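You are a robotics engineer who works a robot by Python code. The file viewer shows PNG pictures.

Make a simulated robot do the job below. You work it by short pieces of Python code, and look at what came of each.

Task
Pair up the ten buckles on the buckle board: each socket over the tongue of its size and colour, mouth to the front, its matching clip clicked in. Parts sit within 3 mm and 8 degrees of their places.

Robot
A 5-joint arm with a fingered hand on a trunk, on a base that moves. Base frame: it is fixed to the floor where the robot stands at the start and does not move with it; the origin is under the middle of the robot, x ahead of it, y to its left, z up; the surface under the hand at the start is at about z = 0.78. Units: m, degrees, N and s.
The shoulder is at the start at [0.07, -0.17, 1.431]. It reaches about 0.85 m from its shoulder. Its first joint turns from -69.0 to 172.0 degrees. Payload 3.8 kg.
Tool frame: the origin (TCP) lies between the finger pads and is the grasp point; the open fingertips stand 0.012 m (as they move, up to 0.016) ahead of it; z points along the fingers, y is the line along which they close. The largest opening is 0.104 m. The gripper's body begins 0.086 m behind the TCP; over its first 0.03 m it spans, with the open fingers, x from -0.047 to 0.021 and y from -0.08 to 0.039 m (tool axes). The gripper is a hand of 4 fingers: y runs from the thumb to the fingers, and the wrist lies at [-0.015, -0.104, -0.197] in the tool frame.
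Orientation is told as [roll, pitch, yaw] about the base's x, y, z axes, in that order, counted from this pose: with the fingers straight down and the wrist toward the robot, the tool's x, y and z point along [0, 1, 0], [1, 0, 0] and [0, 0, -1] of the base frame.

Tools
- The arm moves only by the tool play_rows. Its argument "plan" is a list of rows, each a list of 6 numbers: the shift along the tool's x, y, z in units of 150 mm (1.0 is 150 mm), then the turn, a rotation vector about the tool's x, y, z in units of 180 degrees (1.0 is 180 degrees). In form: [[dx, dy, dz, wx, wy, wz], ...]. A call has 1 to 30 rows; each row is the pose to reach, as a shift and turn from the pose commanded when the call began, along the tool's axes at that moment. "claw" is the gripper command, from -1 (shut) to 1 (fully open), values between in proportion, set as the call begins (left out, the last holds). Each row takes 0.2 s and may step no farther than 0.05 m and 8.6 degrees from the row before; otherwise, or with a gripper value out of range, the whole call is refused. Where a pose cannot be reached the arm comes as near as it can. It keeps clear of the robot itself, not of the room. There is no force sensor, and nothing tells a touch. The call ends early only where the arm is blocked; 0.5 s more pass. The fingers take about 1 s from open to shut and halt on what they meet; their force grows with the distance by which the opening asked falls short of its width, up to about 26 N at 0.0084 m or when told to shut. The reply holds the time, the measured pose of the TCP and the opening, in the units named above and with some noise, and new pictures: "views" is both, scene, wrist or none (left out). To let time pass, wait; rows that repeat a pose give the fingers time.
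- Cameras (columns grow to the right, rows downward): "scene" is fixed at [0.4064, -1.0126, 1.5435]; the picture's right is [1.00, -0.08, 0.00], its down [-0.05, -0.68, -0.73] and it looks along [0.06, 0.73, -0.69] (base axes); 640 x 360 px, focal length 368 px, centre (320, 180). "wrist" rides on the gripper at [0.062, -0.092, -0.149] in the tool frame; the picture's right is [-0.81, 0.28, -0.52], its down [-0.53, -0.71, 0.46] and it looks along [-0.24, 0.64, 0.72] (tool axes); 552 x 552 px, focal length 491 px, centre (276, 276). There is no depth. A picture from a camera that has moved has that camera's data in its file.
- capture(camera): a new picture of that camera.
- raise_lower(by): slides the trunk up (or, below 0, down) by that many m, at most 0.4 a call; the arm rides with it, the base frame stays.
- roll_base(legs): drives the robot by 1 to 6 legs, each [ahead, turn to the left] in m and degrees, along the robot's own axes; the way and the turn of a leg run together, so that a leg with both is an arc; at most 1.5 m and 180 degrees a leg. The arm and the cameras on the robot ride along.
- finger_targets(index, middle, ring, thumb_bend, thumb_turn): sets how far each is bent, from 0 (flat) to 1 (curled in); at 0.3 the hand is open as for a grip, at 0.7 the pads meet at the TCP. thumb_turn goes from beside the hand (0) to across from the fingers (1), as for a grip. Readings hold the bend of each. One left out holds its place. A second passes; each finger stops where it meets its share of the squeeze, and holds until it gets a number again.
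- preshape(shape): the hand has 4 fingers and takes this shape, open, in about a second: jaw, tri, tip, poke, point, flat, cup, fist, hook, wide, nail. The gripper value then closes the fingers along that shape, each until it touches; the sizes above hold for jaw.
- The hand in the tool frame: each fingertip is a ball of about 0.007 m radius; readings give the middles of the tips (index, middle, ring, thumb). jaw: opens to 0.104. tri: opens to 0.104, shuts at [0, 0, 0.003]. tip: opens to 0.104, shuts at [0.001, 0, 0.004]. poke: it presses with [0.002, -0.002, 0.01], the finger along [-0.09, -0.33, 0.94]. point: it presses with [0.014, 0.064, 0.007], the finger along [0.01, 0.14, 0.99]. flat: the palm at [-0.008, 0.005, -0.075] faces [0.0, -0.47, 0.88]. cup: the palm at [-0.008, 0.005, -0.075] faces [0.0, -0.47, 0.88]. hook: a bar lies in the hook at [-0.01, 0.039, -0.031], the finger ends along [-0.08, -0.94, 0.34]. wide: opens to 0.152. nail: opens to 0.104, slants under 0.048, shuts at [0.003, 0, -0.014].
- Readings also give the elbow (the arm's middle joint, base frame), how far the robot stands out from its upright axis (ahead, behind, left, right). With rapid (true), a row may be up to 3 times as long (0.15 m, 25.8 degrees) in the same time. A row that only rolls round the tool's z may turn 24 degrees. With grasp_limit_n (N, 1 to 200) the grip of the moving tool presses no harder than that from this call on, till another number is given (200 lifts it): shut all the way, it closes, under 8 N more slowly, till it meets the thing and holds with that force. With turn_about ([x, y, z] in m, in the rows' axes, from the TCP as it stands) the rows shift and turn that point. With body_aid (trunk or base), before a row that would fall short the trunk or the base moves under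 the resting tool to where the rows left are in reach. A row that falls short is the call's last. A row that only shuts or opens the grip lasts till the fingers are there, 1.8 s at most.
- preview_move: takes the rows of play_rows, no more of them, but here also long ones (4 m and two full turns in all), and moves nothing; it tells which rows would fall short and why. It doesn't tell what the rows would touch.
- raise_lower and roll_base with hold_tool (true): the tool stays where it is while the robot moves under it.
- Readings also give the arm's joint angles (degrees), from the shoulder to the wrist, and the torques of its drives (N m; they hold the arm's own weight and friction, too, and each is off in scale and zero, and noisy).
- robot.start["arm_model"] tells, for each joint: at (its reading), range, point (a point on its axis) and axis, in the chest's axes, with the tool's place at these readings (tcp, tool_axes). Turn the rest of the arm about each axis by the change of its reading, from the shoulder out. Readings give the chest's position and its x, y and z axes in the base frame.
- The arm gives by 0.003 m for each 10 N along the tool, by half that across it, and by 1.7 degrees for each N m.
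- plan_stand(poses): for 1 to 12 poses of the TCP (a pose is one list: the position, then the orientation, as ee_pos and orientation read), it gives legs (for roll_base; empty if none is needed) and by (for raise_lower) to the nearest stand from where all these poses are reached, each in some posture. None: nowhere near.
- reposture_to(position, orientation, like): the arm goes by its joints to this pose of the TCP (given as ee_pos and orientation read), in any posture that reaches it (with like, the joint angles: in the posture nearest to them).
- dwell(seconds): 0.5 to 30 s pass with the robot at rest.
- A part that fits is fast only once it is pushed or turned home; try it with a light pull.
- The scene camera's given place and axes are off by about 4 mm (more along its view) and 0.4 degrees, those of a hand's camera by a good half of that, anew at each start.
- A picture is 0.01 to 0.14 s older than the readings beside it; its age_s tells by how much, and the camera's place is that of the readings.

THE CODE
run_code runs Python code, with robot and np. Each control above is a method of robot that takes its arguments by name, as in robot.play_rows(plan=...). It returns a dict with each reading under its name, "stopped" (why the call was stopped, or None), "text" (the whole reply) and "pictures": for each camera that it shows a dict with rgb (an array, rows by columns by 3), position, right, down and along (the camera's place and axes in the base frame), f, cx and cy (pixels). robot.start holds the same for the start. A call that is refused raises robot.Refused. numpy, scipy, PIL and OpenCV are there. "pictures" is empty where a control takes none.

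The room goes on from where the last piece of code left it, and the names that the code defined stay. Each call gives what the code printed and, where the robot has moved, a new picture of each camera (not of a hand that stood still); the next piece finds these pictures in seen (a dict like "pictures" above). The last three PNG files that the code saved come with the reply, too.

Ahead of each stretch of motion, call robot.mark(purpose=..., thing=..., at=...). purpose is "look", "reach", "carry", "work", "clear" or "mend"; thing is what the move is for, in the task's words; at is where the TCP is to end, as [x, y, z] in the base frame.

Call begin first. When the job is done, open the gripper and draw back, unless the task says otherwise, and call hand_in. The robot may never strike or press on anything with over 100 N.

Request:
begin()

```text
The code runs in /workdir/runs/start0.
clock: 0.0
ee_pos: [0.3509, -0.562, 0.9824]
orientation: [0.0, 0.0, 0.1]
gripper_width: 0.1037
shape: jaw
bend: [0.3, 0.3, 0.3, 0.3, 0.97]
fingertips: [[0.006, 0.058, 0.0031], [-0.011, 0.0592, 0.0032], [-0.0285, 0.0589, 0.0003], [0.0003, -0.0586, 0.0019]]
joint angles: [-53.0, 88.5, 0.0, 82.2, 0.0, 7.8, 88.5]
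joint torques: [3.21, 10.33, 0.27, -0.04, 0.15, 0.19, 0.05]
elbow: [0.0832, -0.5099, 1.4019]
trunk travel left (down, up): [-0.883, 0.057]
robot x, y, heading: [-0.0031, 0.0001, 0.2]
stands out: [0.426, 0.272, 0.309, 0.617]
chest position: [0.0, -0.0004, 1.4316]
chest axes: [[1.0, 0.0, 0.0], [0.0, 1.0, 0.0003], [0.0, -0.0003, 1.0]]
at 0 s; pictures: scene, wrist
```

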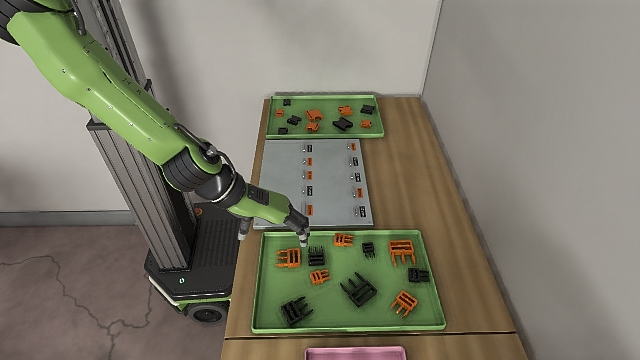

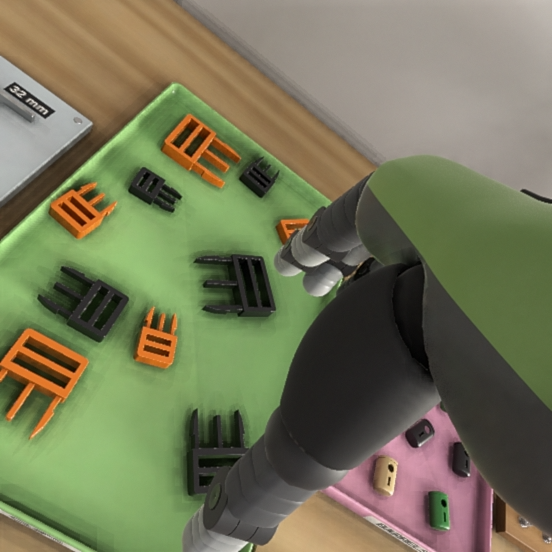

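```python
import pprint, os
from PIL import Image
s=robot.start
for k,v in s.items():
    if k=='pictures':
        for c,p in v.items():
            print(c,{kk:(vv if kk!='rgb' else vv.shape) for kk,vv in p.items()})
    else: print(k, v)
im=Image.fromarray(s['pictures']['scene']['rgb'])
im.crop((240,80,440,240)).resize((1400,1120),Image.LANCZOS).save('a.png')
im.crop((240,215,460,345)).resize((1320,780),Image.LANCZOS).save('b.png')
Image.fromarray(s['pictures']['wrist']['rgb']).resize((1104,1104),Image.LANCZOS).save('c.png')
print([x for x in dir(robot) if not x.startswith('_')])
```

```text
stopped None
text clock: 0.0
ee_pos: [0.3509, -0.562, 0.9824]
orientation: [0.0, 0.0, 0.1]
gripper_width: 0.1037
shape: jaw
bend: [0.3, 0.3, 0.3, 0.3, 0.97]
fingertips: [[0.006, 0.058, 0.0031], [-0.011, 0.0592, 0.0032], [-0.0285, 0.0589, 0.0003], [0.0003, -0.0586, 0.0019]]
joint angles: [-53.0, 88.5, 0.0, 82.2, 0.0, 7.8, 88.5]
joint torques: [3.21, 10.33, 0.27, -0.04, 0.15, 0.19, 0.05]
elbow: [0.0832, -0.5099, 1.4019]
trunk travel left (down, up): [-0.883, 0.057]
robot x, y, heading: [-0.0031, 0.0001, 0.2]
stands out: [0.426, 0.272, 0.309, 0.617]
chest position: [0.0, -0.0004, 1.4316]
chest axes: [[1.0, 0.0, 0.0], [0.0, 1.0, 0.0003], [0.0, -0.0003, 1.0]]
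clock 0.0
ee_pos [0.3509, -0.562, 0.9824]
orientation [0.0, 0.0, 0.1]
gripper_width 0.1037
shape jaw
bend [0.3, 0.3, 0.3, 0.3, 0.97]
fingertips [[0.006, 0.058, 0.0031], [-0.011, 0.0592, 0.0032], [-0.0285, 0.0589, 0.0003], [0.0003, -0.0586, 0.0019]]
joint angles [-53.0, 88.5, 0.0, 82.2, 0.0, 7.8, 88.5]
joint torques [3.21, 10.33, 0.27, -0.04, 0.15, 0.19, 0.05]
elbow [0.0832, -0.5099, 1.4019]
trunk travel left (down, up) [-0.883, 0.057]
robot x, y, heading [-0.0031, 0.0001, 0.2]
stands out [0.426, 0.272, 0.309, 0.617]
chest position [0.0, -0.0004, 1.4316]
chest axes [[1.0, 0.0, 0.0], [0.0, 1.0, 0.0003], [0.0, -0.0003, 1.0]]
scene {'position': array([ 0.4064, -1.0126,  1.5435]), 'right': array([ 0.9971, -0.0763,  0.    ]), 'down': array([-0.0523, -0.6842, -0.7274]), 'along': array([ 0.0555,  0.7253, -0.6862]), 'f': 368.5, 'cx': 320.0, 'cy': 180.0, 'age_s': 0.091, 'rgb': (360, 640, 3)}
wrist {'position': array([ 0.2584, -0.4999,  1.1305]), 'right': array([ 0.2764, -0.8096,  0.5179]), 'down': array([-0.7123, -0.5343, -0.4551]), 'along': array([ 0.6451, -0.2431, -0.7244]), 'f': 491.1, 'cx': 276.0, 'cy': 276.0, 'age_s': 0.022, 'rgb': (552, 552, 3)}
arm_model {'at': [-53.0, 88.49, 0.0, 82.24, 0.0, 7.76, 88.49], 'range': [[-66.0, 170.0], [-23.0, 147.0], [0.0, 0.0], [2.0, 144.0], [0.0, 0.0], [-115.0, 115.0], [-172.0, 172.0]], 'point': [[0.07, -0.1, 0.0001], [0.07, -0.1691, 0.0001], [0.0678, -0.271, -0.0015], [0.0807, -0.5086, -0.0288], [0.1315, -0.5502, -0.0981], [0.2459, -0.5762, -0.251], [0.279, -0.5762, -0.2949]], 'axis': [[0.0, -1.0, 0.0003], [-0.6019, 0.0003, 0.7986], [0.0, 0.0, 0.0], [0.7983, -0.0262, 0.6016], [0.0, 0.0, 0.0], [0.7983, -0.0262, 0.6016], [0.6019, -0.0001, -0.7986]], 'slides': [False, False, False, False, False, False, False], 'tcp': [0.3503, -0.5613, -0.4482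], 'tool_axes': [[-0.0001, 1.0, -0.0002], [1.0, 0.0001, 0.0], [0.0, -0.0002, -1.0]]}
['Refused', 'start']
at 0 s; pictures: a.png, b.png, c.png
```

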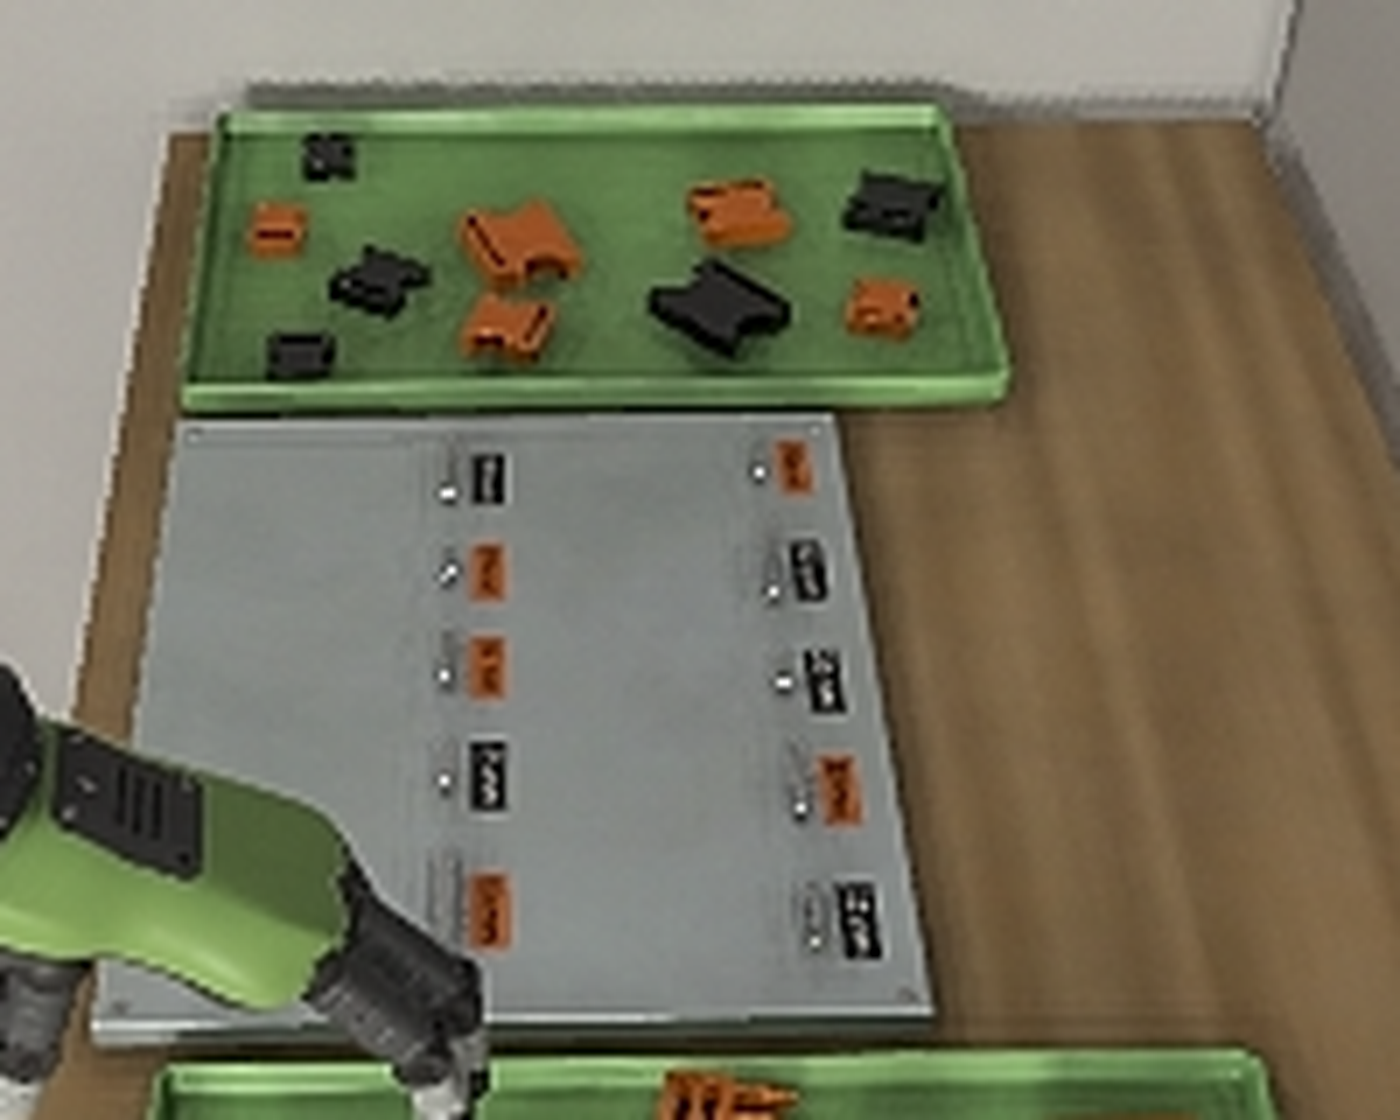

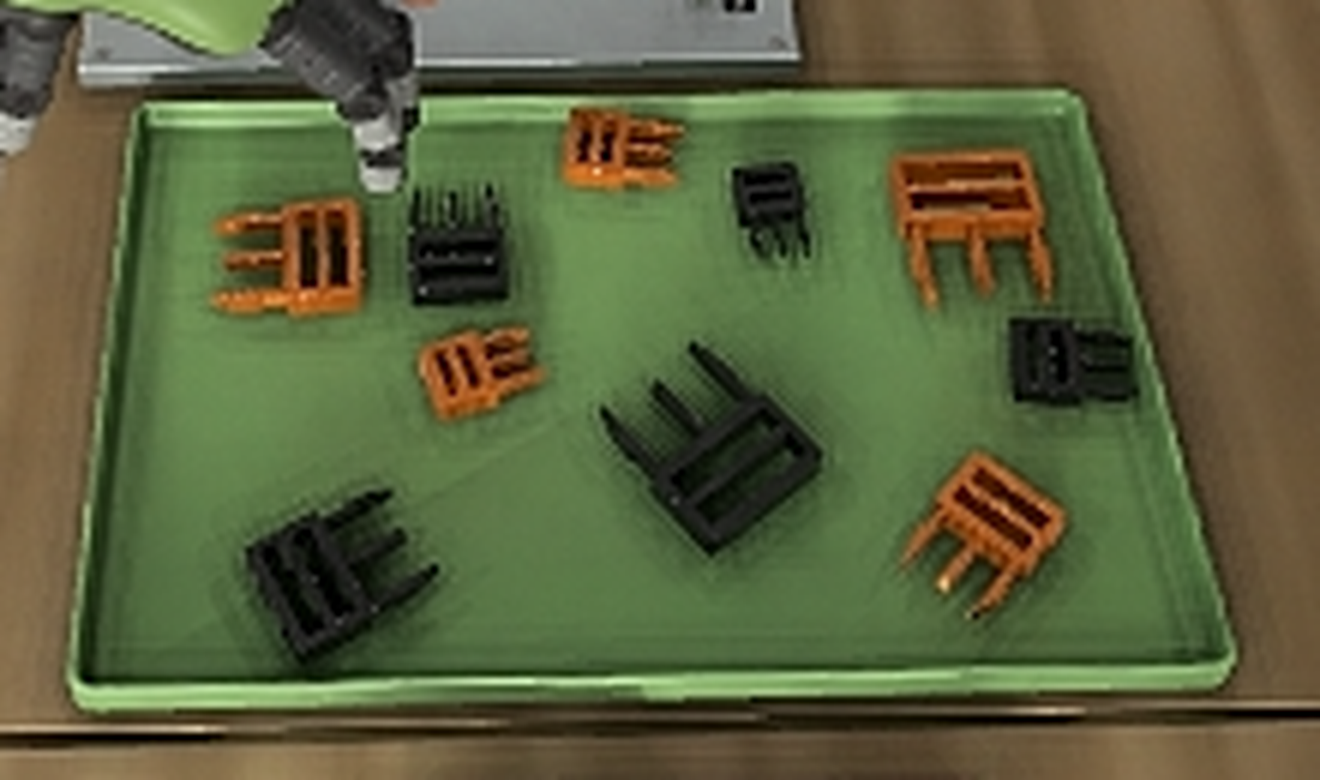

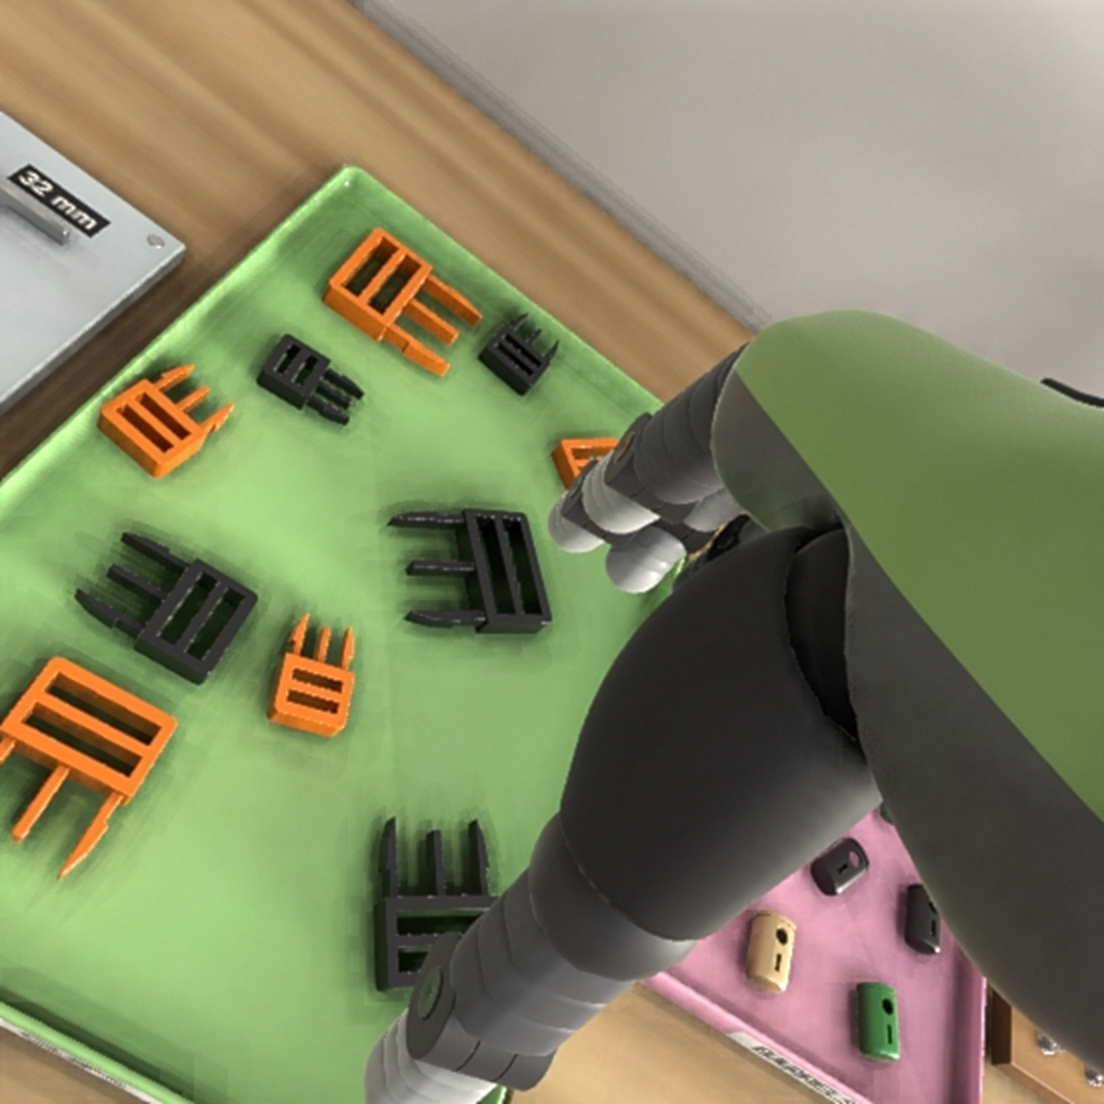

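```python
import cv2, pickle, time
from scipy.spatial.transform import Rotation as Rot
from PIL import ImageDraw
R0=np.array([[0,1,0],[1,0,0],[0,0,-1.]]).T
def ori2R(o): return Rot.from_euler('xyz',o,degrees=True).as_matrix()@R0
def R2ori(R): return Rot.from_matrix(R@R0.T).as_euler('xyz',degrees=True)
def camR(c):
    M=np.array([c['right'],c['down'],c['along']],float)
    u,_,vt=np.linalg.svd(M); return u@vt
def proj(c,P):
    P=np.asarray(P,float); q=(P-np.asarray(c['position']))@camR(c).T
    return np.stack([c['cx']+c['f']*q[...,0]/q[...,2], c['cy']+c['f']*q[...,1]/q[...,2]],-1)
def ray(c,uv):
    uv=np.asarray(uv,float)
    d=np.stack([(uv[...,0]-c['cx'])/c['f'],(uv[...,1]-c['cy'])/c['f'],np.ones(uv.shape[:-1])],-1)@camR(c)
    return d
def bp(c,uv,z):
    d=ray(c,uv); p=np.asarray(c['position']); t=(z-p[2])/d[...,2]
    return p+d*t[...,None]
def ortho(c,x0,x1,y0,y1,z,res=0.0005,grid=0.02,img=None):
    # picture: up = +x, left = +y
    xs=np.arange(x1,x0,-res); ys=np.arange(y1,y0,-res)
    X,Y=np.meshgrid(xs,ys,indexing='ij')
    uv=proj(c,np.stack([X,Y,np.full_like(X,z)],-1)).astype(np.float32)-0.5
    im=cv2.remap(c['rgb'] if img is None else img,uv[...,0],uv[...,1],cv2.INTER_CUBIC)
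    im=np.ascontiguousarray(np.clip(im,0,255).astype(np.uint8))
    if grid:
        for x in np.arange(np.ceil(x0/grid)*grid,x1,grid):
            r=int(round((x1-x)/res)); cv2.line(im,(0,r),(8,r),(255,255,0),1); cv2.putText(im,'%.3f'%x,(10,r+4),0,0.4,(255,255,0),1)
            for y in np.arange(np.ceil(y0/grid)*grid,y1,grid):
                cv2.circle(im,(int(round((y1-y)/res)),r),1,(0,255,255),-1)
        for y in np.arange(np.ceil(y0/grid)*grid,y1,grid):
            cc=int(round((y1-y)/res)); cv2.line(im,(cc,0),(cc,8),(255,255,0),1); cv2.putText(im,'%.3f'%y,(cc-22,22),0,0.35,(255,255,0),1)
    return im
def save(im,n): Image.fromarray(np.clip(im,0,255).astype(np.uint8)).save(n)
def avgcap(cam,n=8):
    ims=[];ps=[]
    for i in range(n):
        r=robot.capture(camera=cam); p=r['pictures'][cam]; ims.append(p['rgb'].astype(np.float32)); ps.append(p)
    p=dict(ps[-1]); p['rgb']=np.mean(ims,0)
    for k in ['position','right','down','along']: p[k]=np.mean([q[k] for q in ps],0)
    p['sd']=np.std(ims,0).mean(); p['psd']=np.std([q['position'] for q in ps],0)
    return p,r
S0,r=avgcap('scene',8); print(S0['sd'],S0['psd'],r['text'])
W0,r=avgcap('wrist',8); print(W0['sd'],W0['psd'],r['text'])
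save(ortho(S0,0.2,0.8,-0.72,0.30,0.785,res=0.0007,grid=0.05),'a.png')
save(ortho(W0,0.25,0.7,-0.72,-0.25,0.785,res=0.0004,grid=0.05),'b.png')
```

```text
0.70534813 [5.55111512e-17 0.00000000e+00 0.00000000e+00] taken
3.9061942 [0.00000000e+00 1.11022302e-16 2.22044605e-16] taken
at 0 s; pictures: a.png, b.png
```

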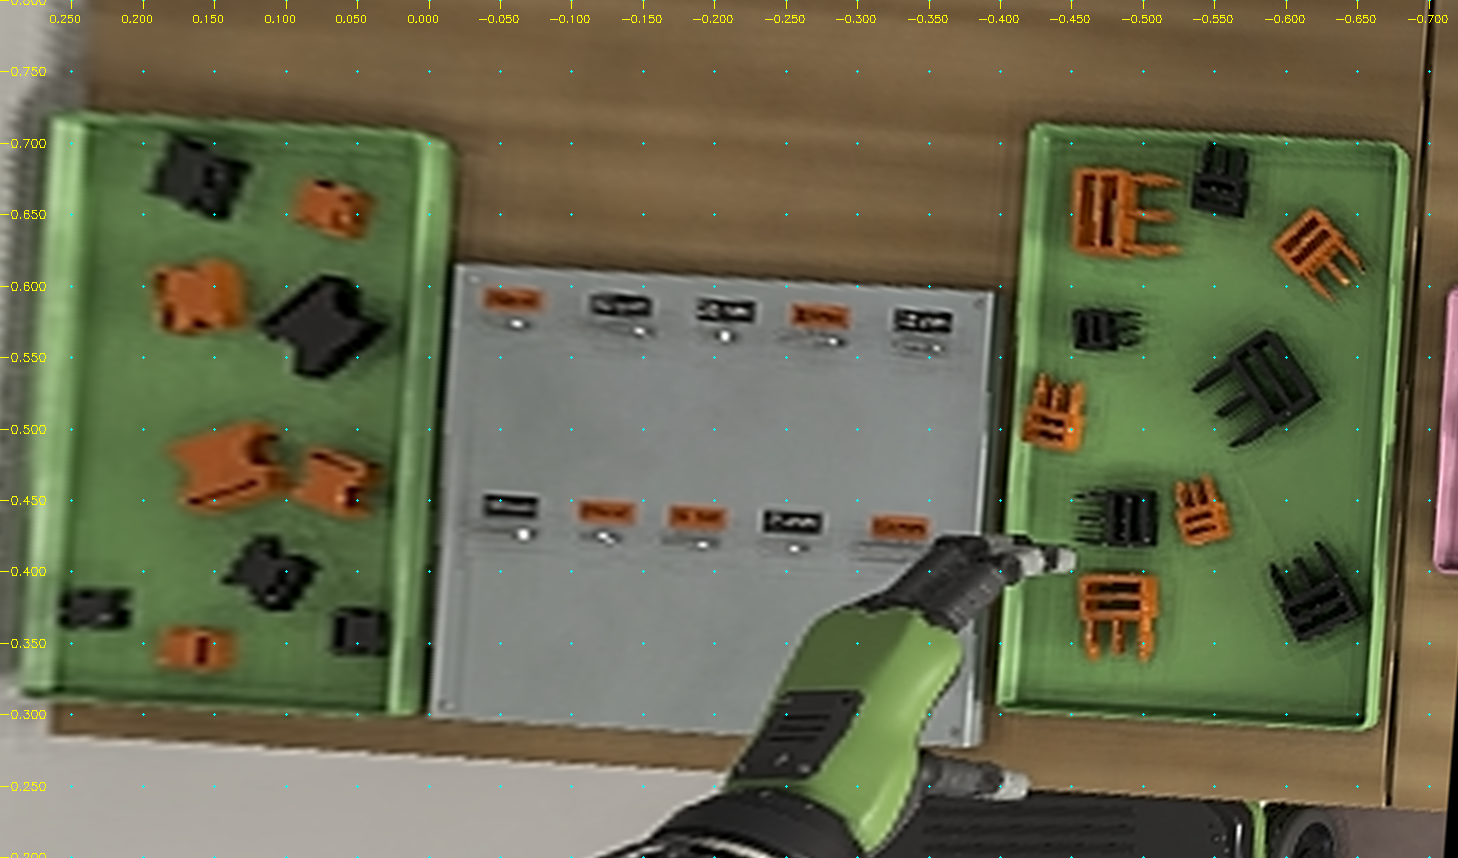

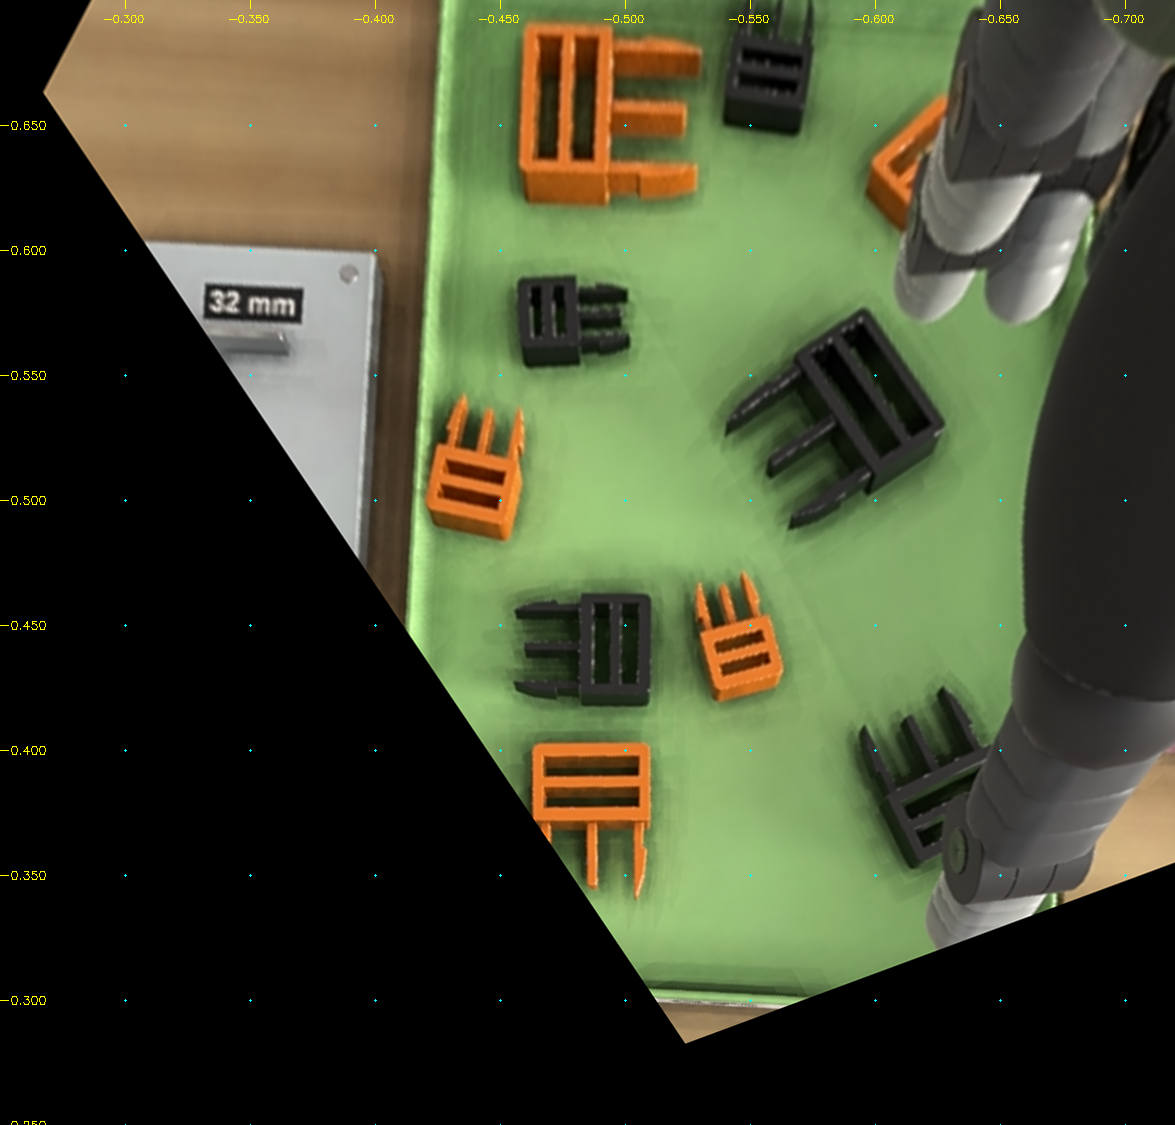

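```python
from scipy.optimize import least_squares
AM=robot.start['arm_model']
JI=[0,1,3,5,6]
q_at=np.array(AM['at'])[JI]; q_rng=np.array(AM['range'])[JI]
Jp=np.array(AM['point'])[JI]; Ja=np.array(AM['axis'])[JI]; Ja/=np.linalg.norm(Ja,axis=1)[:,None]
tcp0=np.array(AM['tcp']); Rt0=np.array(AM['tool_axes']).T
def rod(a,t):
    K=np.array([[0,-a[2],a[1]],[a[2],0,-a[0]],[-a[1],a[0],0]]); return np.eye(3)+np.sin(t)*K+(1-np.cos(t))*K@K
def Rz(d): 
    t=np.radians(d); return np.array([[np.cos(t),-np.sin(t),0],[np.sin(t),np.cos(t),0],[0,0,1]])
def fk_chest(q):
    R=np.eye(3); t=np.zeros(3); pts=[];axs=[]
    for i in range(5):
        pts.append(R@Jp[i]+t); axs.append(R@Ja[i])
        Ri=rod(Ja[i],np.radians(q[i]-q_at[i])); ti=Jp[i]-Ri@Jp[i]
        t=R@ti+t; R=R@Ri
    return R@tcp0+t, R@Rt0, np.array(pts), np.array(axs)
def ik(p,R,base=(0,0,0),x0=None,iters=60,hfix=None):
    # returns (q5,h), err
    Rb=Rz(base[2]); pl=Rb.T@(np.asarray(p)-np.array([base[0],base[1],0])); Rl=Rb.T@R
    x=np.array(x0,float) if x0 is not None else np.r_[q_at,1.25]
    lo=np.r_[q_rng[:,0],0.55]; hi=np.r_[q_rng[:,1],1.488]
    if hfix is not None: lo[5]=hi[5]=x[5]=hfix
    for it in range(iters):
        pc,Rc,pts,axs=fk_chest(x[:5])
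        e=np.r_[pl-pc-[0,0,x[5]], 0.2*Rot.from_matrix(Rl@Rc.T).as_rotvec()]
        if np.linalg.norm(e)<1e-5: break
        J=np.zeros((6,6)); J[:3,:5]=np.cross(axs,pc-pts).T; J[3:,:5]=0.2*axs.T; J[2,5]=0.4 if hfix is None else 0
        d=np.linalg.solve(J.T@J+1e-5*np.eye(6),J.T@e)
        m=np.abs(d).max()
        if m>0.3: d*=0.3/m
        x=np.clip(x+np.r_[np.degrees(d[:5]),0.4*d[5]],lo,hi)
    return x,np.linalg.norm(e)
seeds=[np.r_[q_at,1.4],[0,30,60,-30,0,1.3],[40,20,40,-60,0,1.2],[0,60,90,0,60,1.2],[-30,40,100,-30,30,1.35],[60,50,60,30,90,1.0],[20,10,90,-70,0,1.3],[30,90,80,0,150,1.0],[-40,120,60,30,120,1.3]]
def ikall(p,R,base=(0,0,0)):
    sols=[]
    for s_ in seeds:
        x,e=ik(p,R,base,s_)
        if e<1e-4 and not any(np.abs(x[:5]-y[:5]).max()<2 for y in sols): sols.append(x)
    return sols
np.set_printoptions(precision=4,suppress=True,linewidth=200)
t0=time.time()
for P in [(0.35,-0.56,0.80),(0.5,-0.55,0.8),(0.42,-0.2,0.8),(0.56,-0.2,0.8),(0.5,0.1,0.8)]:
    print(P)
    for yaw in range(-150,181,30):
        sols=ikall(P,ori2R([0,0,yaw]))
        print('  ',yaw,[np.round(x,2).tolist() for x in sols])
print(time.time()-t0)
```

```text
(0.35, -0.56, 0.8)
   -150 [[27.67, 32.87, 29.95, -86.32, 126.96, 1.38]]
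   -120 [[8.86, 35.04, 59.2, -84.07, 109.44, 1.37]]
   -90 [[-2.23, 37.01, 67.41, -65.65, 91.34, 1.39]]
   -60 [[1.74, 32.83, 42.77, -26.73, 64.26, 1.47]]
   -30 [[-57.75, 92.76, 93.47, -21.0, 117.66, 1.25]]
   0 [[-53.0, 88.4, 82.5, 7.51, 88.41, 1.25]]
   30 [[-55.3, 94.96, 71.48, 36.11, 70.46, 1.21]]
   60 [[-60.18, 104.62, 60.46, 62.14, 53.08, 1.16]]
   90 []
   120 []
   150 []
   180 []
(0.5, -0.55, 0.8)
   -150 []
   -120 []
   -90 [[26.44, 40.07, 77.58, -98.42, 73.34, 1.16]]
   -60 [[22.15, 31.41, 41.5, -42.8, 53.36, 1.38]]
   -30 []
   0 [[-52.99, 114.85, 76.15, 13.86, 114.86, 1.12]]
   30 [[-47.56, 117.12, 61.43, 48.34, 93.82, 1.04], [-39.39, 133.56, 20.41, 94.14, 111.53, 0.73]]
   60 []
   90 []
   120 []
   150 []
   180 []
(0.42, -0.2, 0.8)
   -150 []
   -120 []
   -90 []
   -60 []
   -30 []
   0 []
   30 [[-34.26, 140.59, 137.32, -19.0, 119.38, 1.04]]
   60 [[-25.68, 138.49, 126.6, 15.28, 97.23, 0.98], [-6.35, 145.56, 119.06, 38.15, 110.99, 0.84]]
   90 []
   120 []
   150 []
   180 []
(0.56, -0.2, 0.8)
   -150 []
   -120 []
   -90 []
   -60 []
   -30 []
   0 []
   30 []
   60 []
   90 []
   120 []
   150 []
   180 []
(0.5, 0.1, 0.8)
   -150 []
   -120 []
   -90 []
   -60 []
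   -30 []
   0 []
   30 []
   60 []
   90 []
   120 []
   150 []
   180 []
11.950773477554321
at 0 s; pictures: none, as the robot has not moved
```

```python
for plan in [[[0,0,0.1*i,0,0,0] for i in range(1,11)], [[0,0,-0.1*i,0,0,0] for i in range(1,11)], [[0,0.1*i,0,0,0,0] for i in range(1,11)], [[0.1*i,0,0,0,0,0] for i in range(1,11)],[[0,0,0,0,0,-i*6/180] for i in range(1,11)]]:
    r=robot.preview_move(plan=plan); print(r); print()
for poses in [[[0.42,-0.2,0.8,0,0,0]],[[0.42,-0.2,0.8,0,0,90]],[[0.56,-0.2,0.8,0,0,90],[0.5,0.1,0.8,0,0,90]],[[0.56,-0.2,0.8,0,0,0],[0.5,0.1,0.8,0,0,0]]]:
    r=robot.plan_stand(poses=poses); print(r)
```

```text
{'stopped': None, 'text': "would fall short: row 1, 2, 3, 4, 5, 6, 7, 8, 9, 10 (row 1: the arm can't take that pose from this posture; short by 0.014 m and 0.0 degrees; the last pose is in reach with the trunk moved by -0.15 m; with body_aid the robot looks for a place from which the rows are in reach)\nfingertips at the last pose, as now bent (base frame): [[0.408, -0.556, 0.829], [0.409, -0.573, 0.828], [0.409, -0.59, 0.832], [0.291, -0.562, 0.83]]", 'would fall short': "row 1, 2, 3, 4, 5, 6, 7, 8, 9, 10 (row 1: the arm can't take that pose from this posture; short by 0.014 m and 0.0 degrees; the last pose is in reach with the trunk moved by -0.15 m; with body_aid the robot looks for a place from which the rows are in reach)", 'fingertips at the last pose, as now bent (base frame)': [[0.408, -0.556, 0.829], [0.409, -0.573, 0.828], [0.409, -0.59, 0.832], [0.291, -0.562, 0.83]], 'pictures': {}}

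{'stopped': None, 'text': "would fall short: row 1, 2, 3, 4, 5, 6, 7, 8, 9, 10 (row 1: the arm can't take that pose from this posture; short by 0.014 m and 0.0 degrees; no clear posture reaches the last pose from here; with body_aid the robot looks for a place from which the rows are in reach)\nfingertips at the last pose, as now bent (base frame): [[0.408, -0.556, 1.129], [0.409, -0.573, 1.128], [0.409, -0.59, 1.132], [0.291, -0.562, 1.13]]", 'would fall short': "row 1, 2, 3, 4, 5, 6, 7, 8, 9, 10 (row 1: the arm can't take that pose from this posture; short by 0.014 m and 0.0 degrees; no clear posture reaches the last pose from here; with body_aid the robot looks for a place from which the rows are in reach)", 'fingertips at the last pose, as now bent (base frame)': [[0.408, -0.556, 1.129], [0.409, -0.573, 1.128], [0.409, -0.59, 1.132], [0.291, -0.562, 1.13]], 'pictures': {}}

{'stopped': None, 'text': "would fall short: row 1, 2, 3, 4, 5, 6, 7, 8, 9, 10 (row 1: the arm can't take that pose from this posture; short by 0.014 m and 0.0 degrees; no clear posture reaches the last pose from here; with body_aid the robot looks for a place from which the rows are in reach)\nfingertips at the last pose, as now bent (base frame): [[0.558, -0.556, 0.979], [0.559, -0.573, 0.978], [0.559, -0.59, 0.982], [0.441, -0.562, 0.98]]", 'would fall short': "row 1, 2, 3, 4, 5, 6, 7, 8, 9, 10 (row 1: the arm can't take that pose from this posture; short by 0.014 m and 0.0 degrees; no clear posture reaches the last pose from here; with body_aid the robot looks for a place from which the rows are in reach)", 'fingertips at the last pose, as now bent (base frame)': [[0.558, -0.556, 0.979], [0.559, -0.573, 0.978], [0.559, -0.59, 0.982], [0.441, -0.562, 0.98]], 'pictures': {}}

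{'stopped': None, 'text': "would fall short: row 1, 2, 3, 4, 5, 6, 7, 8, 10 (row 1: the arm can't take that pose from this posture; short by 0.008 m and 0.0 degrees; no clear posture reaches the last pose from here; with body_aid the robot looks for a place from which the rows are in reach)\nfingertips at the last pose, as now bent (base frame): [[0.408, -0.406, 0.979], [0.409, -0.423, 0.978], [0.409, -0.44, 0.982], [0.291, -0.412, 0.98]]", 'would fall short': "row 1, 2, 3, 4, 5, 6, 7, 8, 10 (row 1: the arm can't take that pose from this posture; short by 0.008 m and 0.0 degrees; no clear posture reaches the last pose from here; with body_aid the robot looks for a place from which the rows are in reach)", 'fingertips at the last pose, as now bent (base frame)': [[0.408, -0.406, 0.979], [0.409, -0.423, 0.978], [0.409, -0.44, 0.982], [0.291, -0.412, 0.98]], 'pictures': {}}

{'stopped': None, 'text': "would fall short: row 1, 2, 3, 4, 5, 6, 7, 8, 9, 10 (row 1: the arm can't take that pose from this posture; short by 0.002 m and 3.0 degrees; no clear posture reaches the last pose from here; with body_aid the robot looks for a place from which the rows are in reach)\nfingertips at the last pose, as now bent (base frame): [[0.374, -0.508, 0.979], [0.389, -0.516, 0.978], [0.404, -0.524, 0.982], [0.321, -0.613, 0.98]]", 'would fall short': "row 1, 2, 3, 4, 5, 6, 7, 8, 9, 10 (row 1: the arm can't take that pose from this posture; short by 0.002 m and 3.0 degrees; no clear posture reaches the last pose from here; with body_aid the robot looks for a place from which the rows are in reach)", 'fingertips at the last pose, as now bent (base frame)': [[0.374, -0.508, 0.979], [0.389, -0.516, 0.978], [0.404, -0.524, 0.982], [0.321, -0.613, 0.98]], 'pictures': {}}

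{'stopped': None, 'text': 'legs: [[0.075, 0.0], [0.0, 15.0]]\nby: -0.1', 'legs': [[0.075, 0.0], [0.0, 15.0]], 'by': -0.1, 'pictures': {}}
{'stopped': None, 'text': 'legs: None\nby: None', 'legs': None, 'by': None, 'pictures': {}}
{'stopped': None, 'text': 'legs: None\nby: None', 'legs': None, 'by': None, 'pictures': {}}
{'stopped': None, 'text': 'legs: None\nby: None', 'legs': None, 'by': None, 'pictures': {}}
at 0 s; pictures: scene, wrist
```

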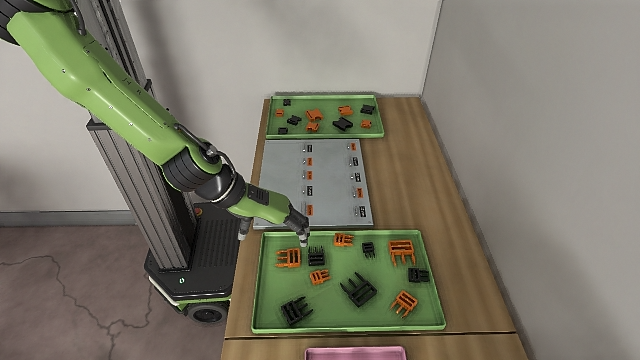

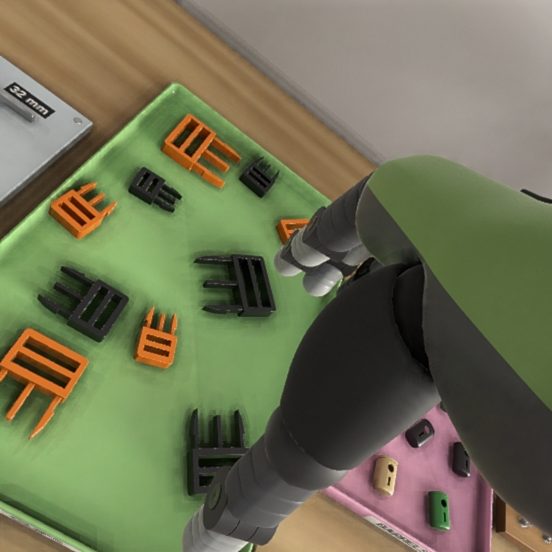

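```python
Ssh=np.array([0.07,-0.1691,0.0001])
a_at=Ja[1]; n_at=Ja[2]; u_at=np.cross(a_at,n_at); 
if u_at[1]>0: u_at=-u_at
print(a_at,n_at,u_at, np.cross(a_at,n_at))
E0=Jp[2]-Ssh; W0c=Jp[3]-Ssh
Eu,Ea=E0@u_at,E0@a_at; Lf=np.linalg.norm(W0c-E0); print(Eu,Ea,E0@n_at,W0c@n_at,Lf)
Wt=Rt0.T@(Jp[3]-tcp0); ht=Rt0.T@Ja[4]; nt=Rt0.T@n_at; print(Wt,ht,nt)
sgn_u=np.sign(np.cross(a_at,n_at)@u_at)
def sang(v0,v1,ax): return np.degrees(np.arctan2(np.sum(np.cross(v0,v1)*ax,-1),np.sum(v0*v1,-1)))
f_at=(W0c-E0)/Lf
el_at=sang(u_at,f_at,n_at); wr_at=sang(f_at,Ja[4],n_at)
Y=np.array([0,1.,0])
def branch(Wl,Rl,sn,sa):
    # Wl: (...,3) wrist rel. shoulder in chest axes ; returns residual, q
    h=Rl@ht
    n=np.cross(Wl,h); n=sn*n/np.linalg.norm(n,axis=-1,keepdims=True)
    a=np.cross(n,Y); a=sa*a/np.linalg.norm(a,axis=-1,keepdims=True)
    u=sgn_u*np.cross(a,n)
    E=Eu*u+Ea*a; f=Wl-E; L=np.linalg.norm(f,axis=-1); f=f/L[...,None]
    q1=q_at[0]+sang(a_at,a,-Y)
    q2=q_at[1]+sang(-Y,u,a)-sang(-Y,u_at,a_at)
    q4=q_at[2]+sang(u,f,n)-el_at
    q6=q_at[3]+sang(f,h+0*f,n)-wr_at
    q7=q_at[4]+sang(n,Rl@nt+0*n,h+0*n)
    q=np.stack([q1,q2,q4,q6,q7],-1); q=(q+180)%360-180
    return L-Lf,q
Hs=np.arange(0.60,1.50,0.004)
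def aik(p,R,base=(0,0,0),Hs=Hs,margin=0):
    Rb=Rz(base[2]); pl=Rb.T@(np.asarray(p,float)-np.array([base[0],base[1],0])); Rl=Rb.T@R
    W=pl+Rl@Wt-Ssh
    Wl=W[None,:]-Hs[:,None]*np.array([0,0,1.])
    out=[]
    for sn in (1,-1):
        for sa in (1,-1):
            res,q=branch(Wl,Rl,sn,sa)
            ok=np.all((q>q_rng[:,0]+margin)&(q<q_rng[:,1]-margin),-1)
            idx=np.where((res[:-1]*res[1:]<=0)&ok[:-1]&ok[1:]&(np.abs(q[1:]-q[:-1]).max(-1)<30))[0]
            for i in idx:
                t=res[i]/(res[i]-res[i+1]); out.append(np.r_[q[i]*(1-t)+q[i+1]*t,Hs[i]*(1-t)+Hs[i+1]*t])
    return out
for yaw in range(-150,91,30): print(yaw,aik((0.35,-0.56,0.8),ori2R([0,0,yaw])))
t0=time.time()
xs=np.arange(-0.4,0.76,0.03); ys=np.arange(-0.86,0.3,0.03); yaws=list(range(-180,180,15))
MAP={}
for yaw in yaws:
    R=ori2R([0,0,yaw])
    for i,x in enumerate(xs):
        for j,y in enumerate(ys):
            if np.hypot(x-0.07,y+0.17)>0.8: continue
            MAP[(yaw,i,j)]=aik((x,y,0.80),R,Hs=np.arange(0.7,1.49,0.015),margin=2)
print(time.time()-t0)
pickle.dump(MAP,open('map.pkl','wb'))
```

```text
[-0.6019  0.0003  0.7986] [ 0.7983 -0.0262  0.6016] [-0.0211 -0.9997 -0.0155] [0.0211 0.9997 0.0155]
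0.3396064500261917 -0.02962104375929016 5.0472728377067144e-05 2.5231363918226387e-05 0.28501515749166745
[-0.0149 -0.1044 -0.1972] [-0.      0.6019  0.7986] [-0.0264  0.7983 -0.6016]
-150 [array([ 27.6557,  32.8834,  29.9963, -86.3545, 126.9548,   1.3756])]
-120 [array([  8.8564,  35.0544,  59.2153, -84.0847, 109.4307,   1.3699])]
-90 [array([ -2.2262,  37.0176,  67.4089, -65.6468,  91.3402,   1.3875])]
-60 [array([  1.786 ,  32.8414,  42.6641, -26.6653,  64.2369,   1.4677])]
-30 [array([-57.742 ,  92.7463,  93.448 , -20.9948, 117.6444,   1.2539])]
0 [array([-53.    ,  88.3903,  82.4794,   7.5091,  88.4018,   1.2489])]
30 [array([-55.3033,  94.949 ,  71.4607,  36.11  ,  70.4495,   1.2122])]
60 [array([-60.1876, 104.6129,  60.4417,  62.1416,  53.0738,   1.1607])]
90 []
61.0918664932251
at 0 s; pictures: none, as the robot has not moved
```

```python
def drawmap(which):
    tiles=[]
    for yaw in yaws:
        k=7
        im=np.zeros((len(xs)*k,len(ys)*k,3),np.uint8)+40
        for i,x in enumerate(xs):
            for j,y in enumerate(ys):
                ss=[s_ for s_ in MAP.get((yaw,i,j),[]) if which(s_)]
                if ss:
                    h=max(s_[5] for s_ in ss)
                    c=cv2.applyColorMap(np.array([[int(np.clip((h-0.9)/0.6,0,1)*255)]],np.uint8),cv2.COLORMAP_JET)[0,0][::-1]
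                    im[(len(xs)-1-i)*k:(len(xs)-i)*k,(len(ys)-1-j)*k:(len(ys)-j)*k]=c
        def px(x,y): return (int(((ys[-1]-y)/0.03+0.5)*k),int(((xs[-1]-x)/0.03+0.5)*k))
        for g in np.arange(-0.8,0.81,0.2):
            cv2.line(im,px(g,1),px(g,-1),(110,110,110),1); cv2.line(im,px(1,g),px(-1,g),(110,110,110),1)
        cv2.circle(im,px(0,0),5,(255,255,255),-1)
        cv2.putText(im,str(yaw),(3,15),0,0.55,(255,255,255),2)
        im[0,:]=255; im[:,0]=255
        tiles.append(im)
    return np.vstack([np.hstack(tiles[i*6:i*6+6]) for i in range(4)])
save(drawmap(lambda s_:True),'a.png')
save(drawmap(lambda s_:s_[0]>-20 and s_[1]<90),'b.png')
```

```text
at 0 s; pictures: a.png, b.png
```

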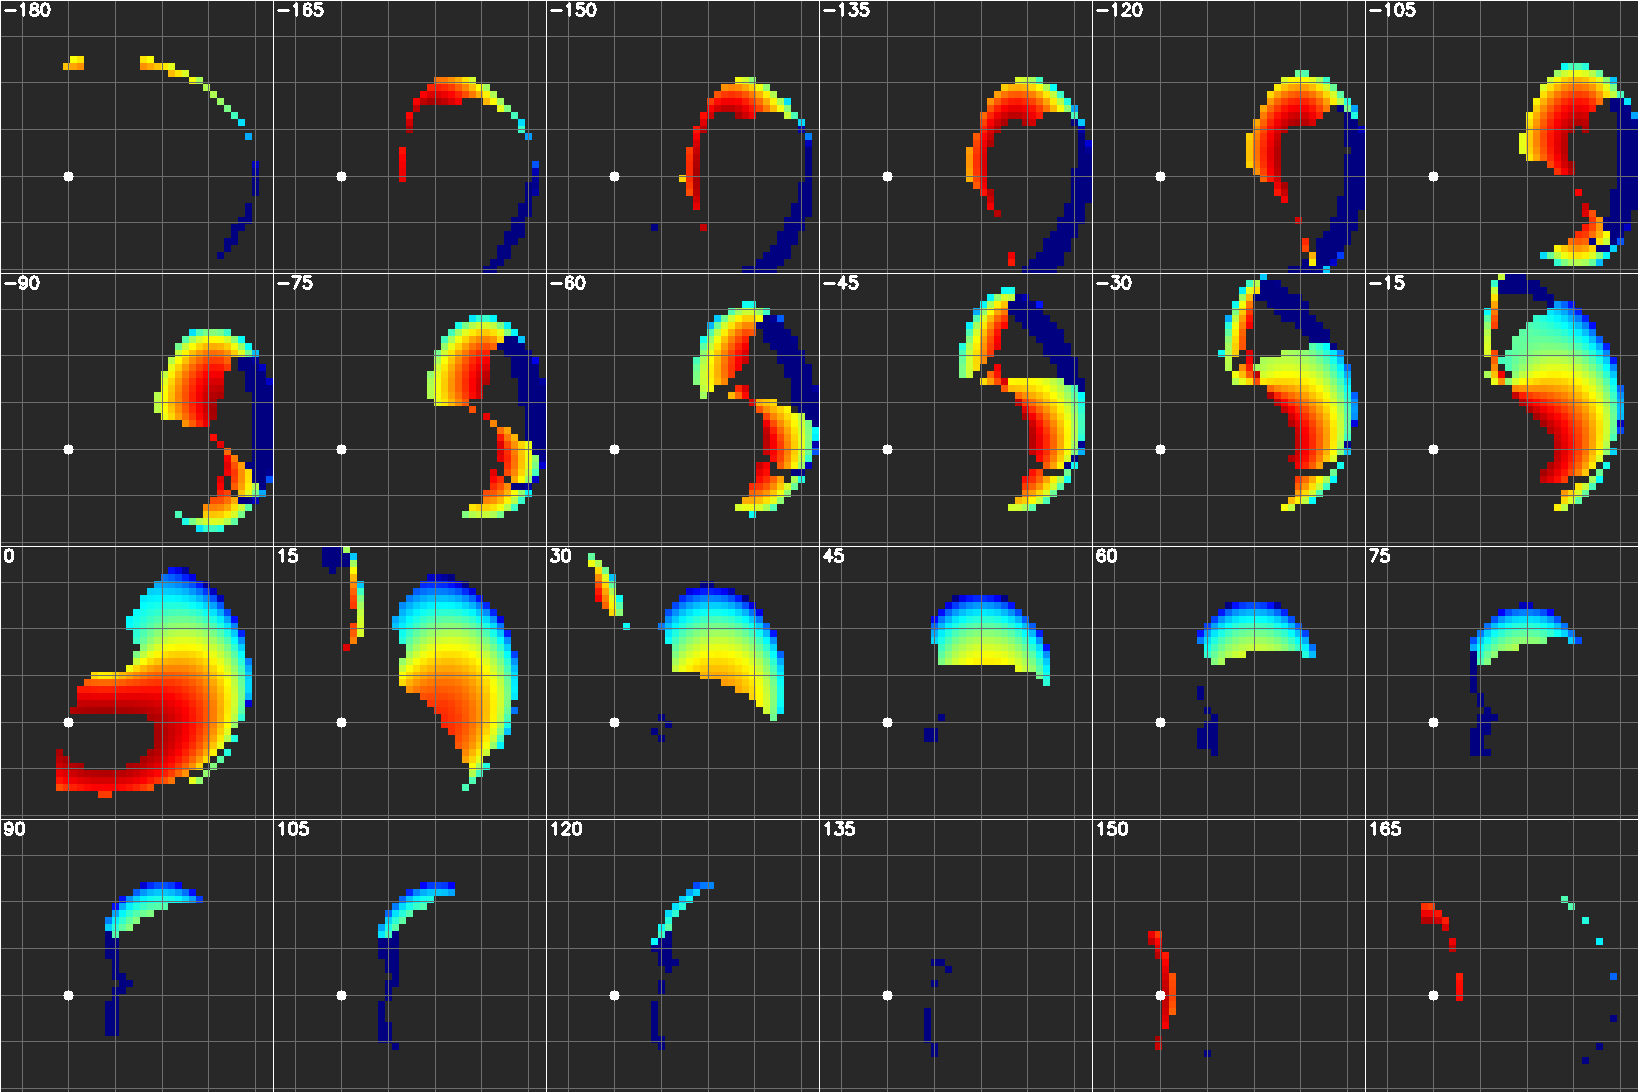

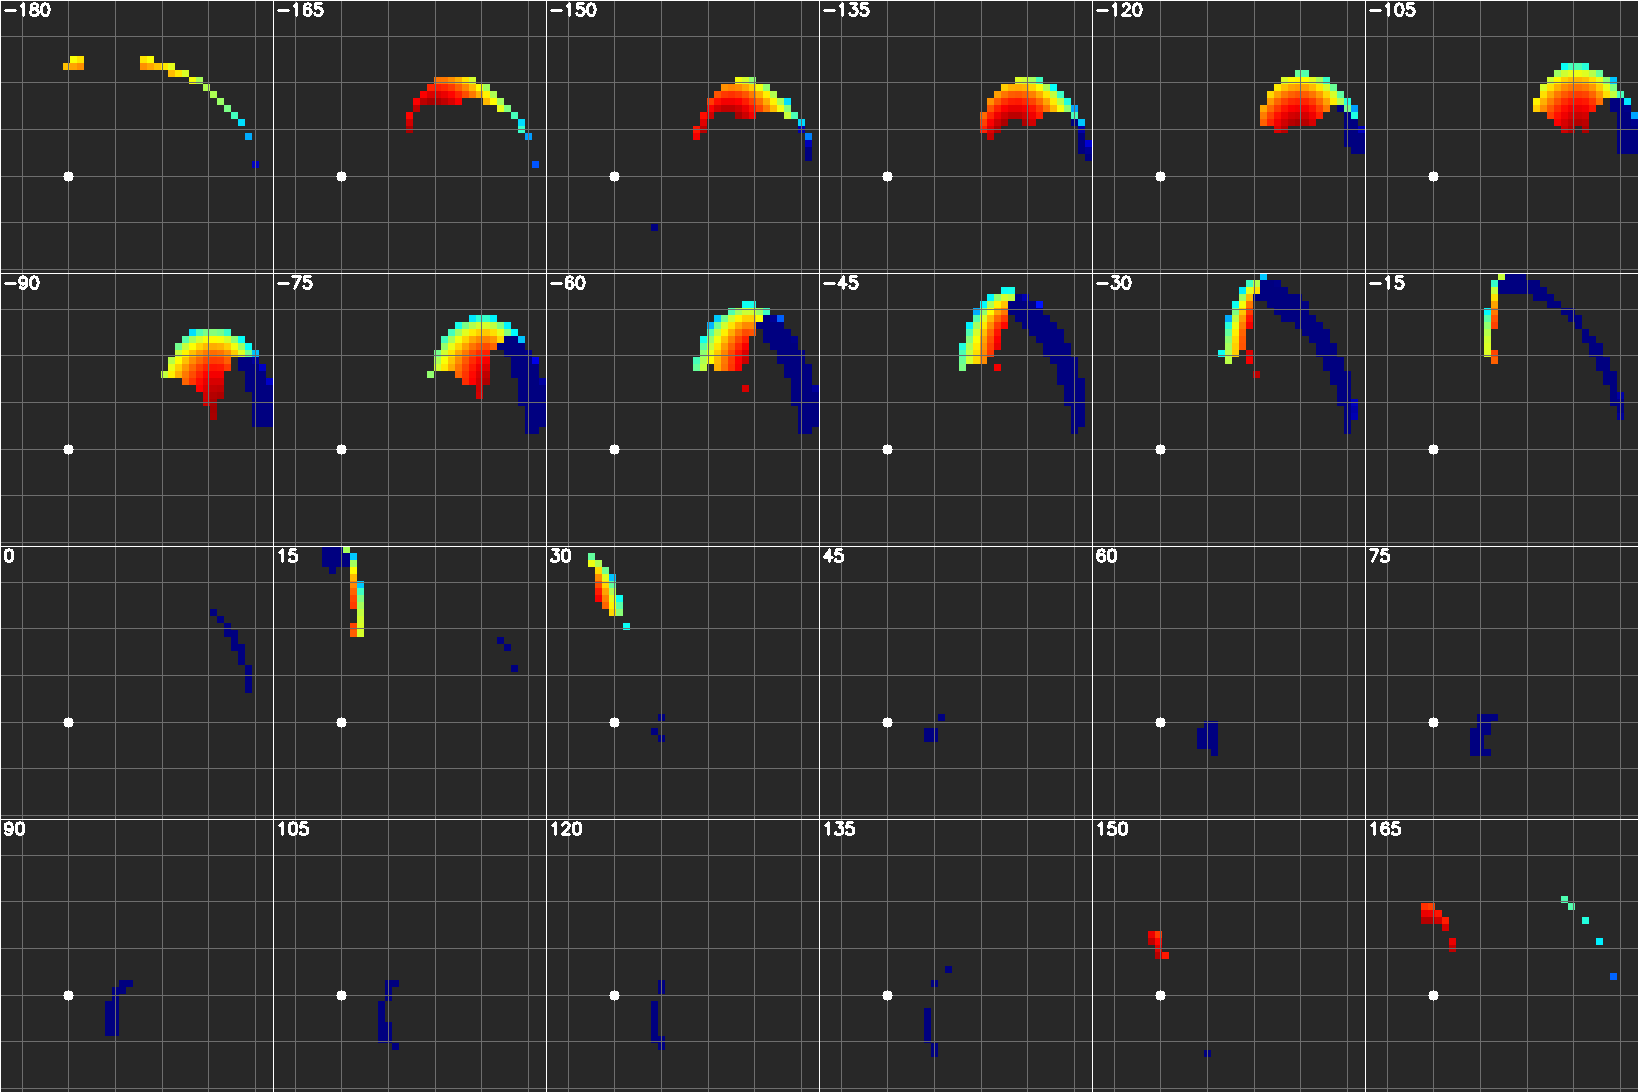

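```python
save(ortho(S0,-1.2,0.6,-0.6,0.7,0.0,res=0.0015,grid=0.1),'a.png')
im=Image.fromarray(S0['rgb'].astype(np.uint8)).crop((0,0,320,360)).resize((1120,1260),Image.LANCZOS); im.save('b.png')
print(bp(S0,[[10,228],[130,226],[10,213],[130,211]],0.0))
print(bp(S0,[[264,99],[422,97],[224,336],[516,332]],0.78))
```

```text
[[-1.1552  0.3715  0.    ]
 [-0.5176  0.3366  0.    ]
 [-1.2123  0.4833  0.    ]
 [-0.5498  0.4476  0.    ]]
[[ 0.2838  0.2745  0.78  ]
 [ 0.9082  0.2419  0.78  ]
 [ 0.2325 -0.6628  0.78  ]
 [ 0.8432 -0.701   0.78  ]]
at 0 s; pictures: a.png, b.png
```

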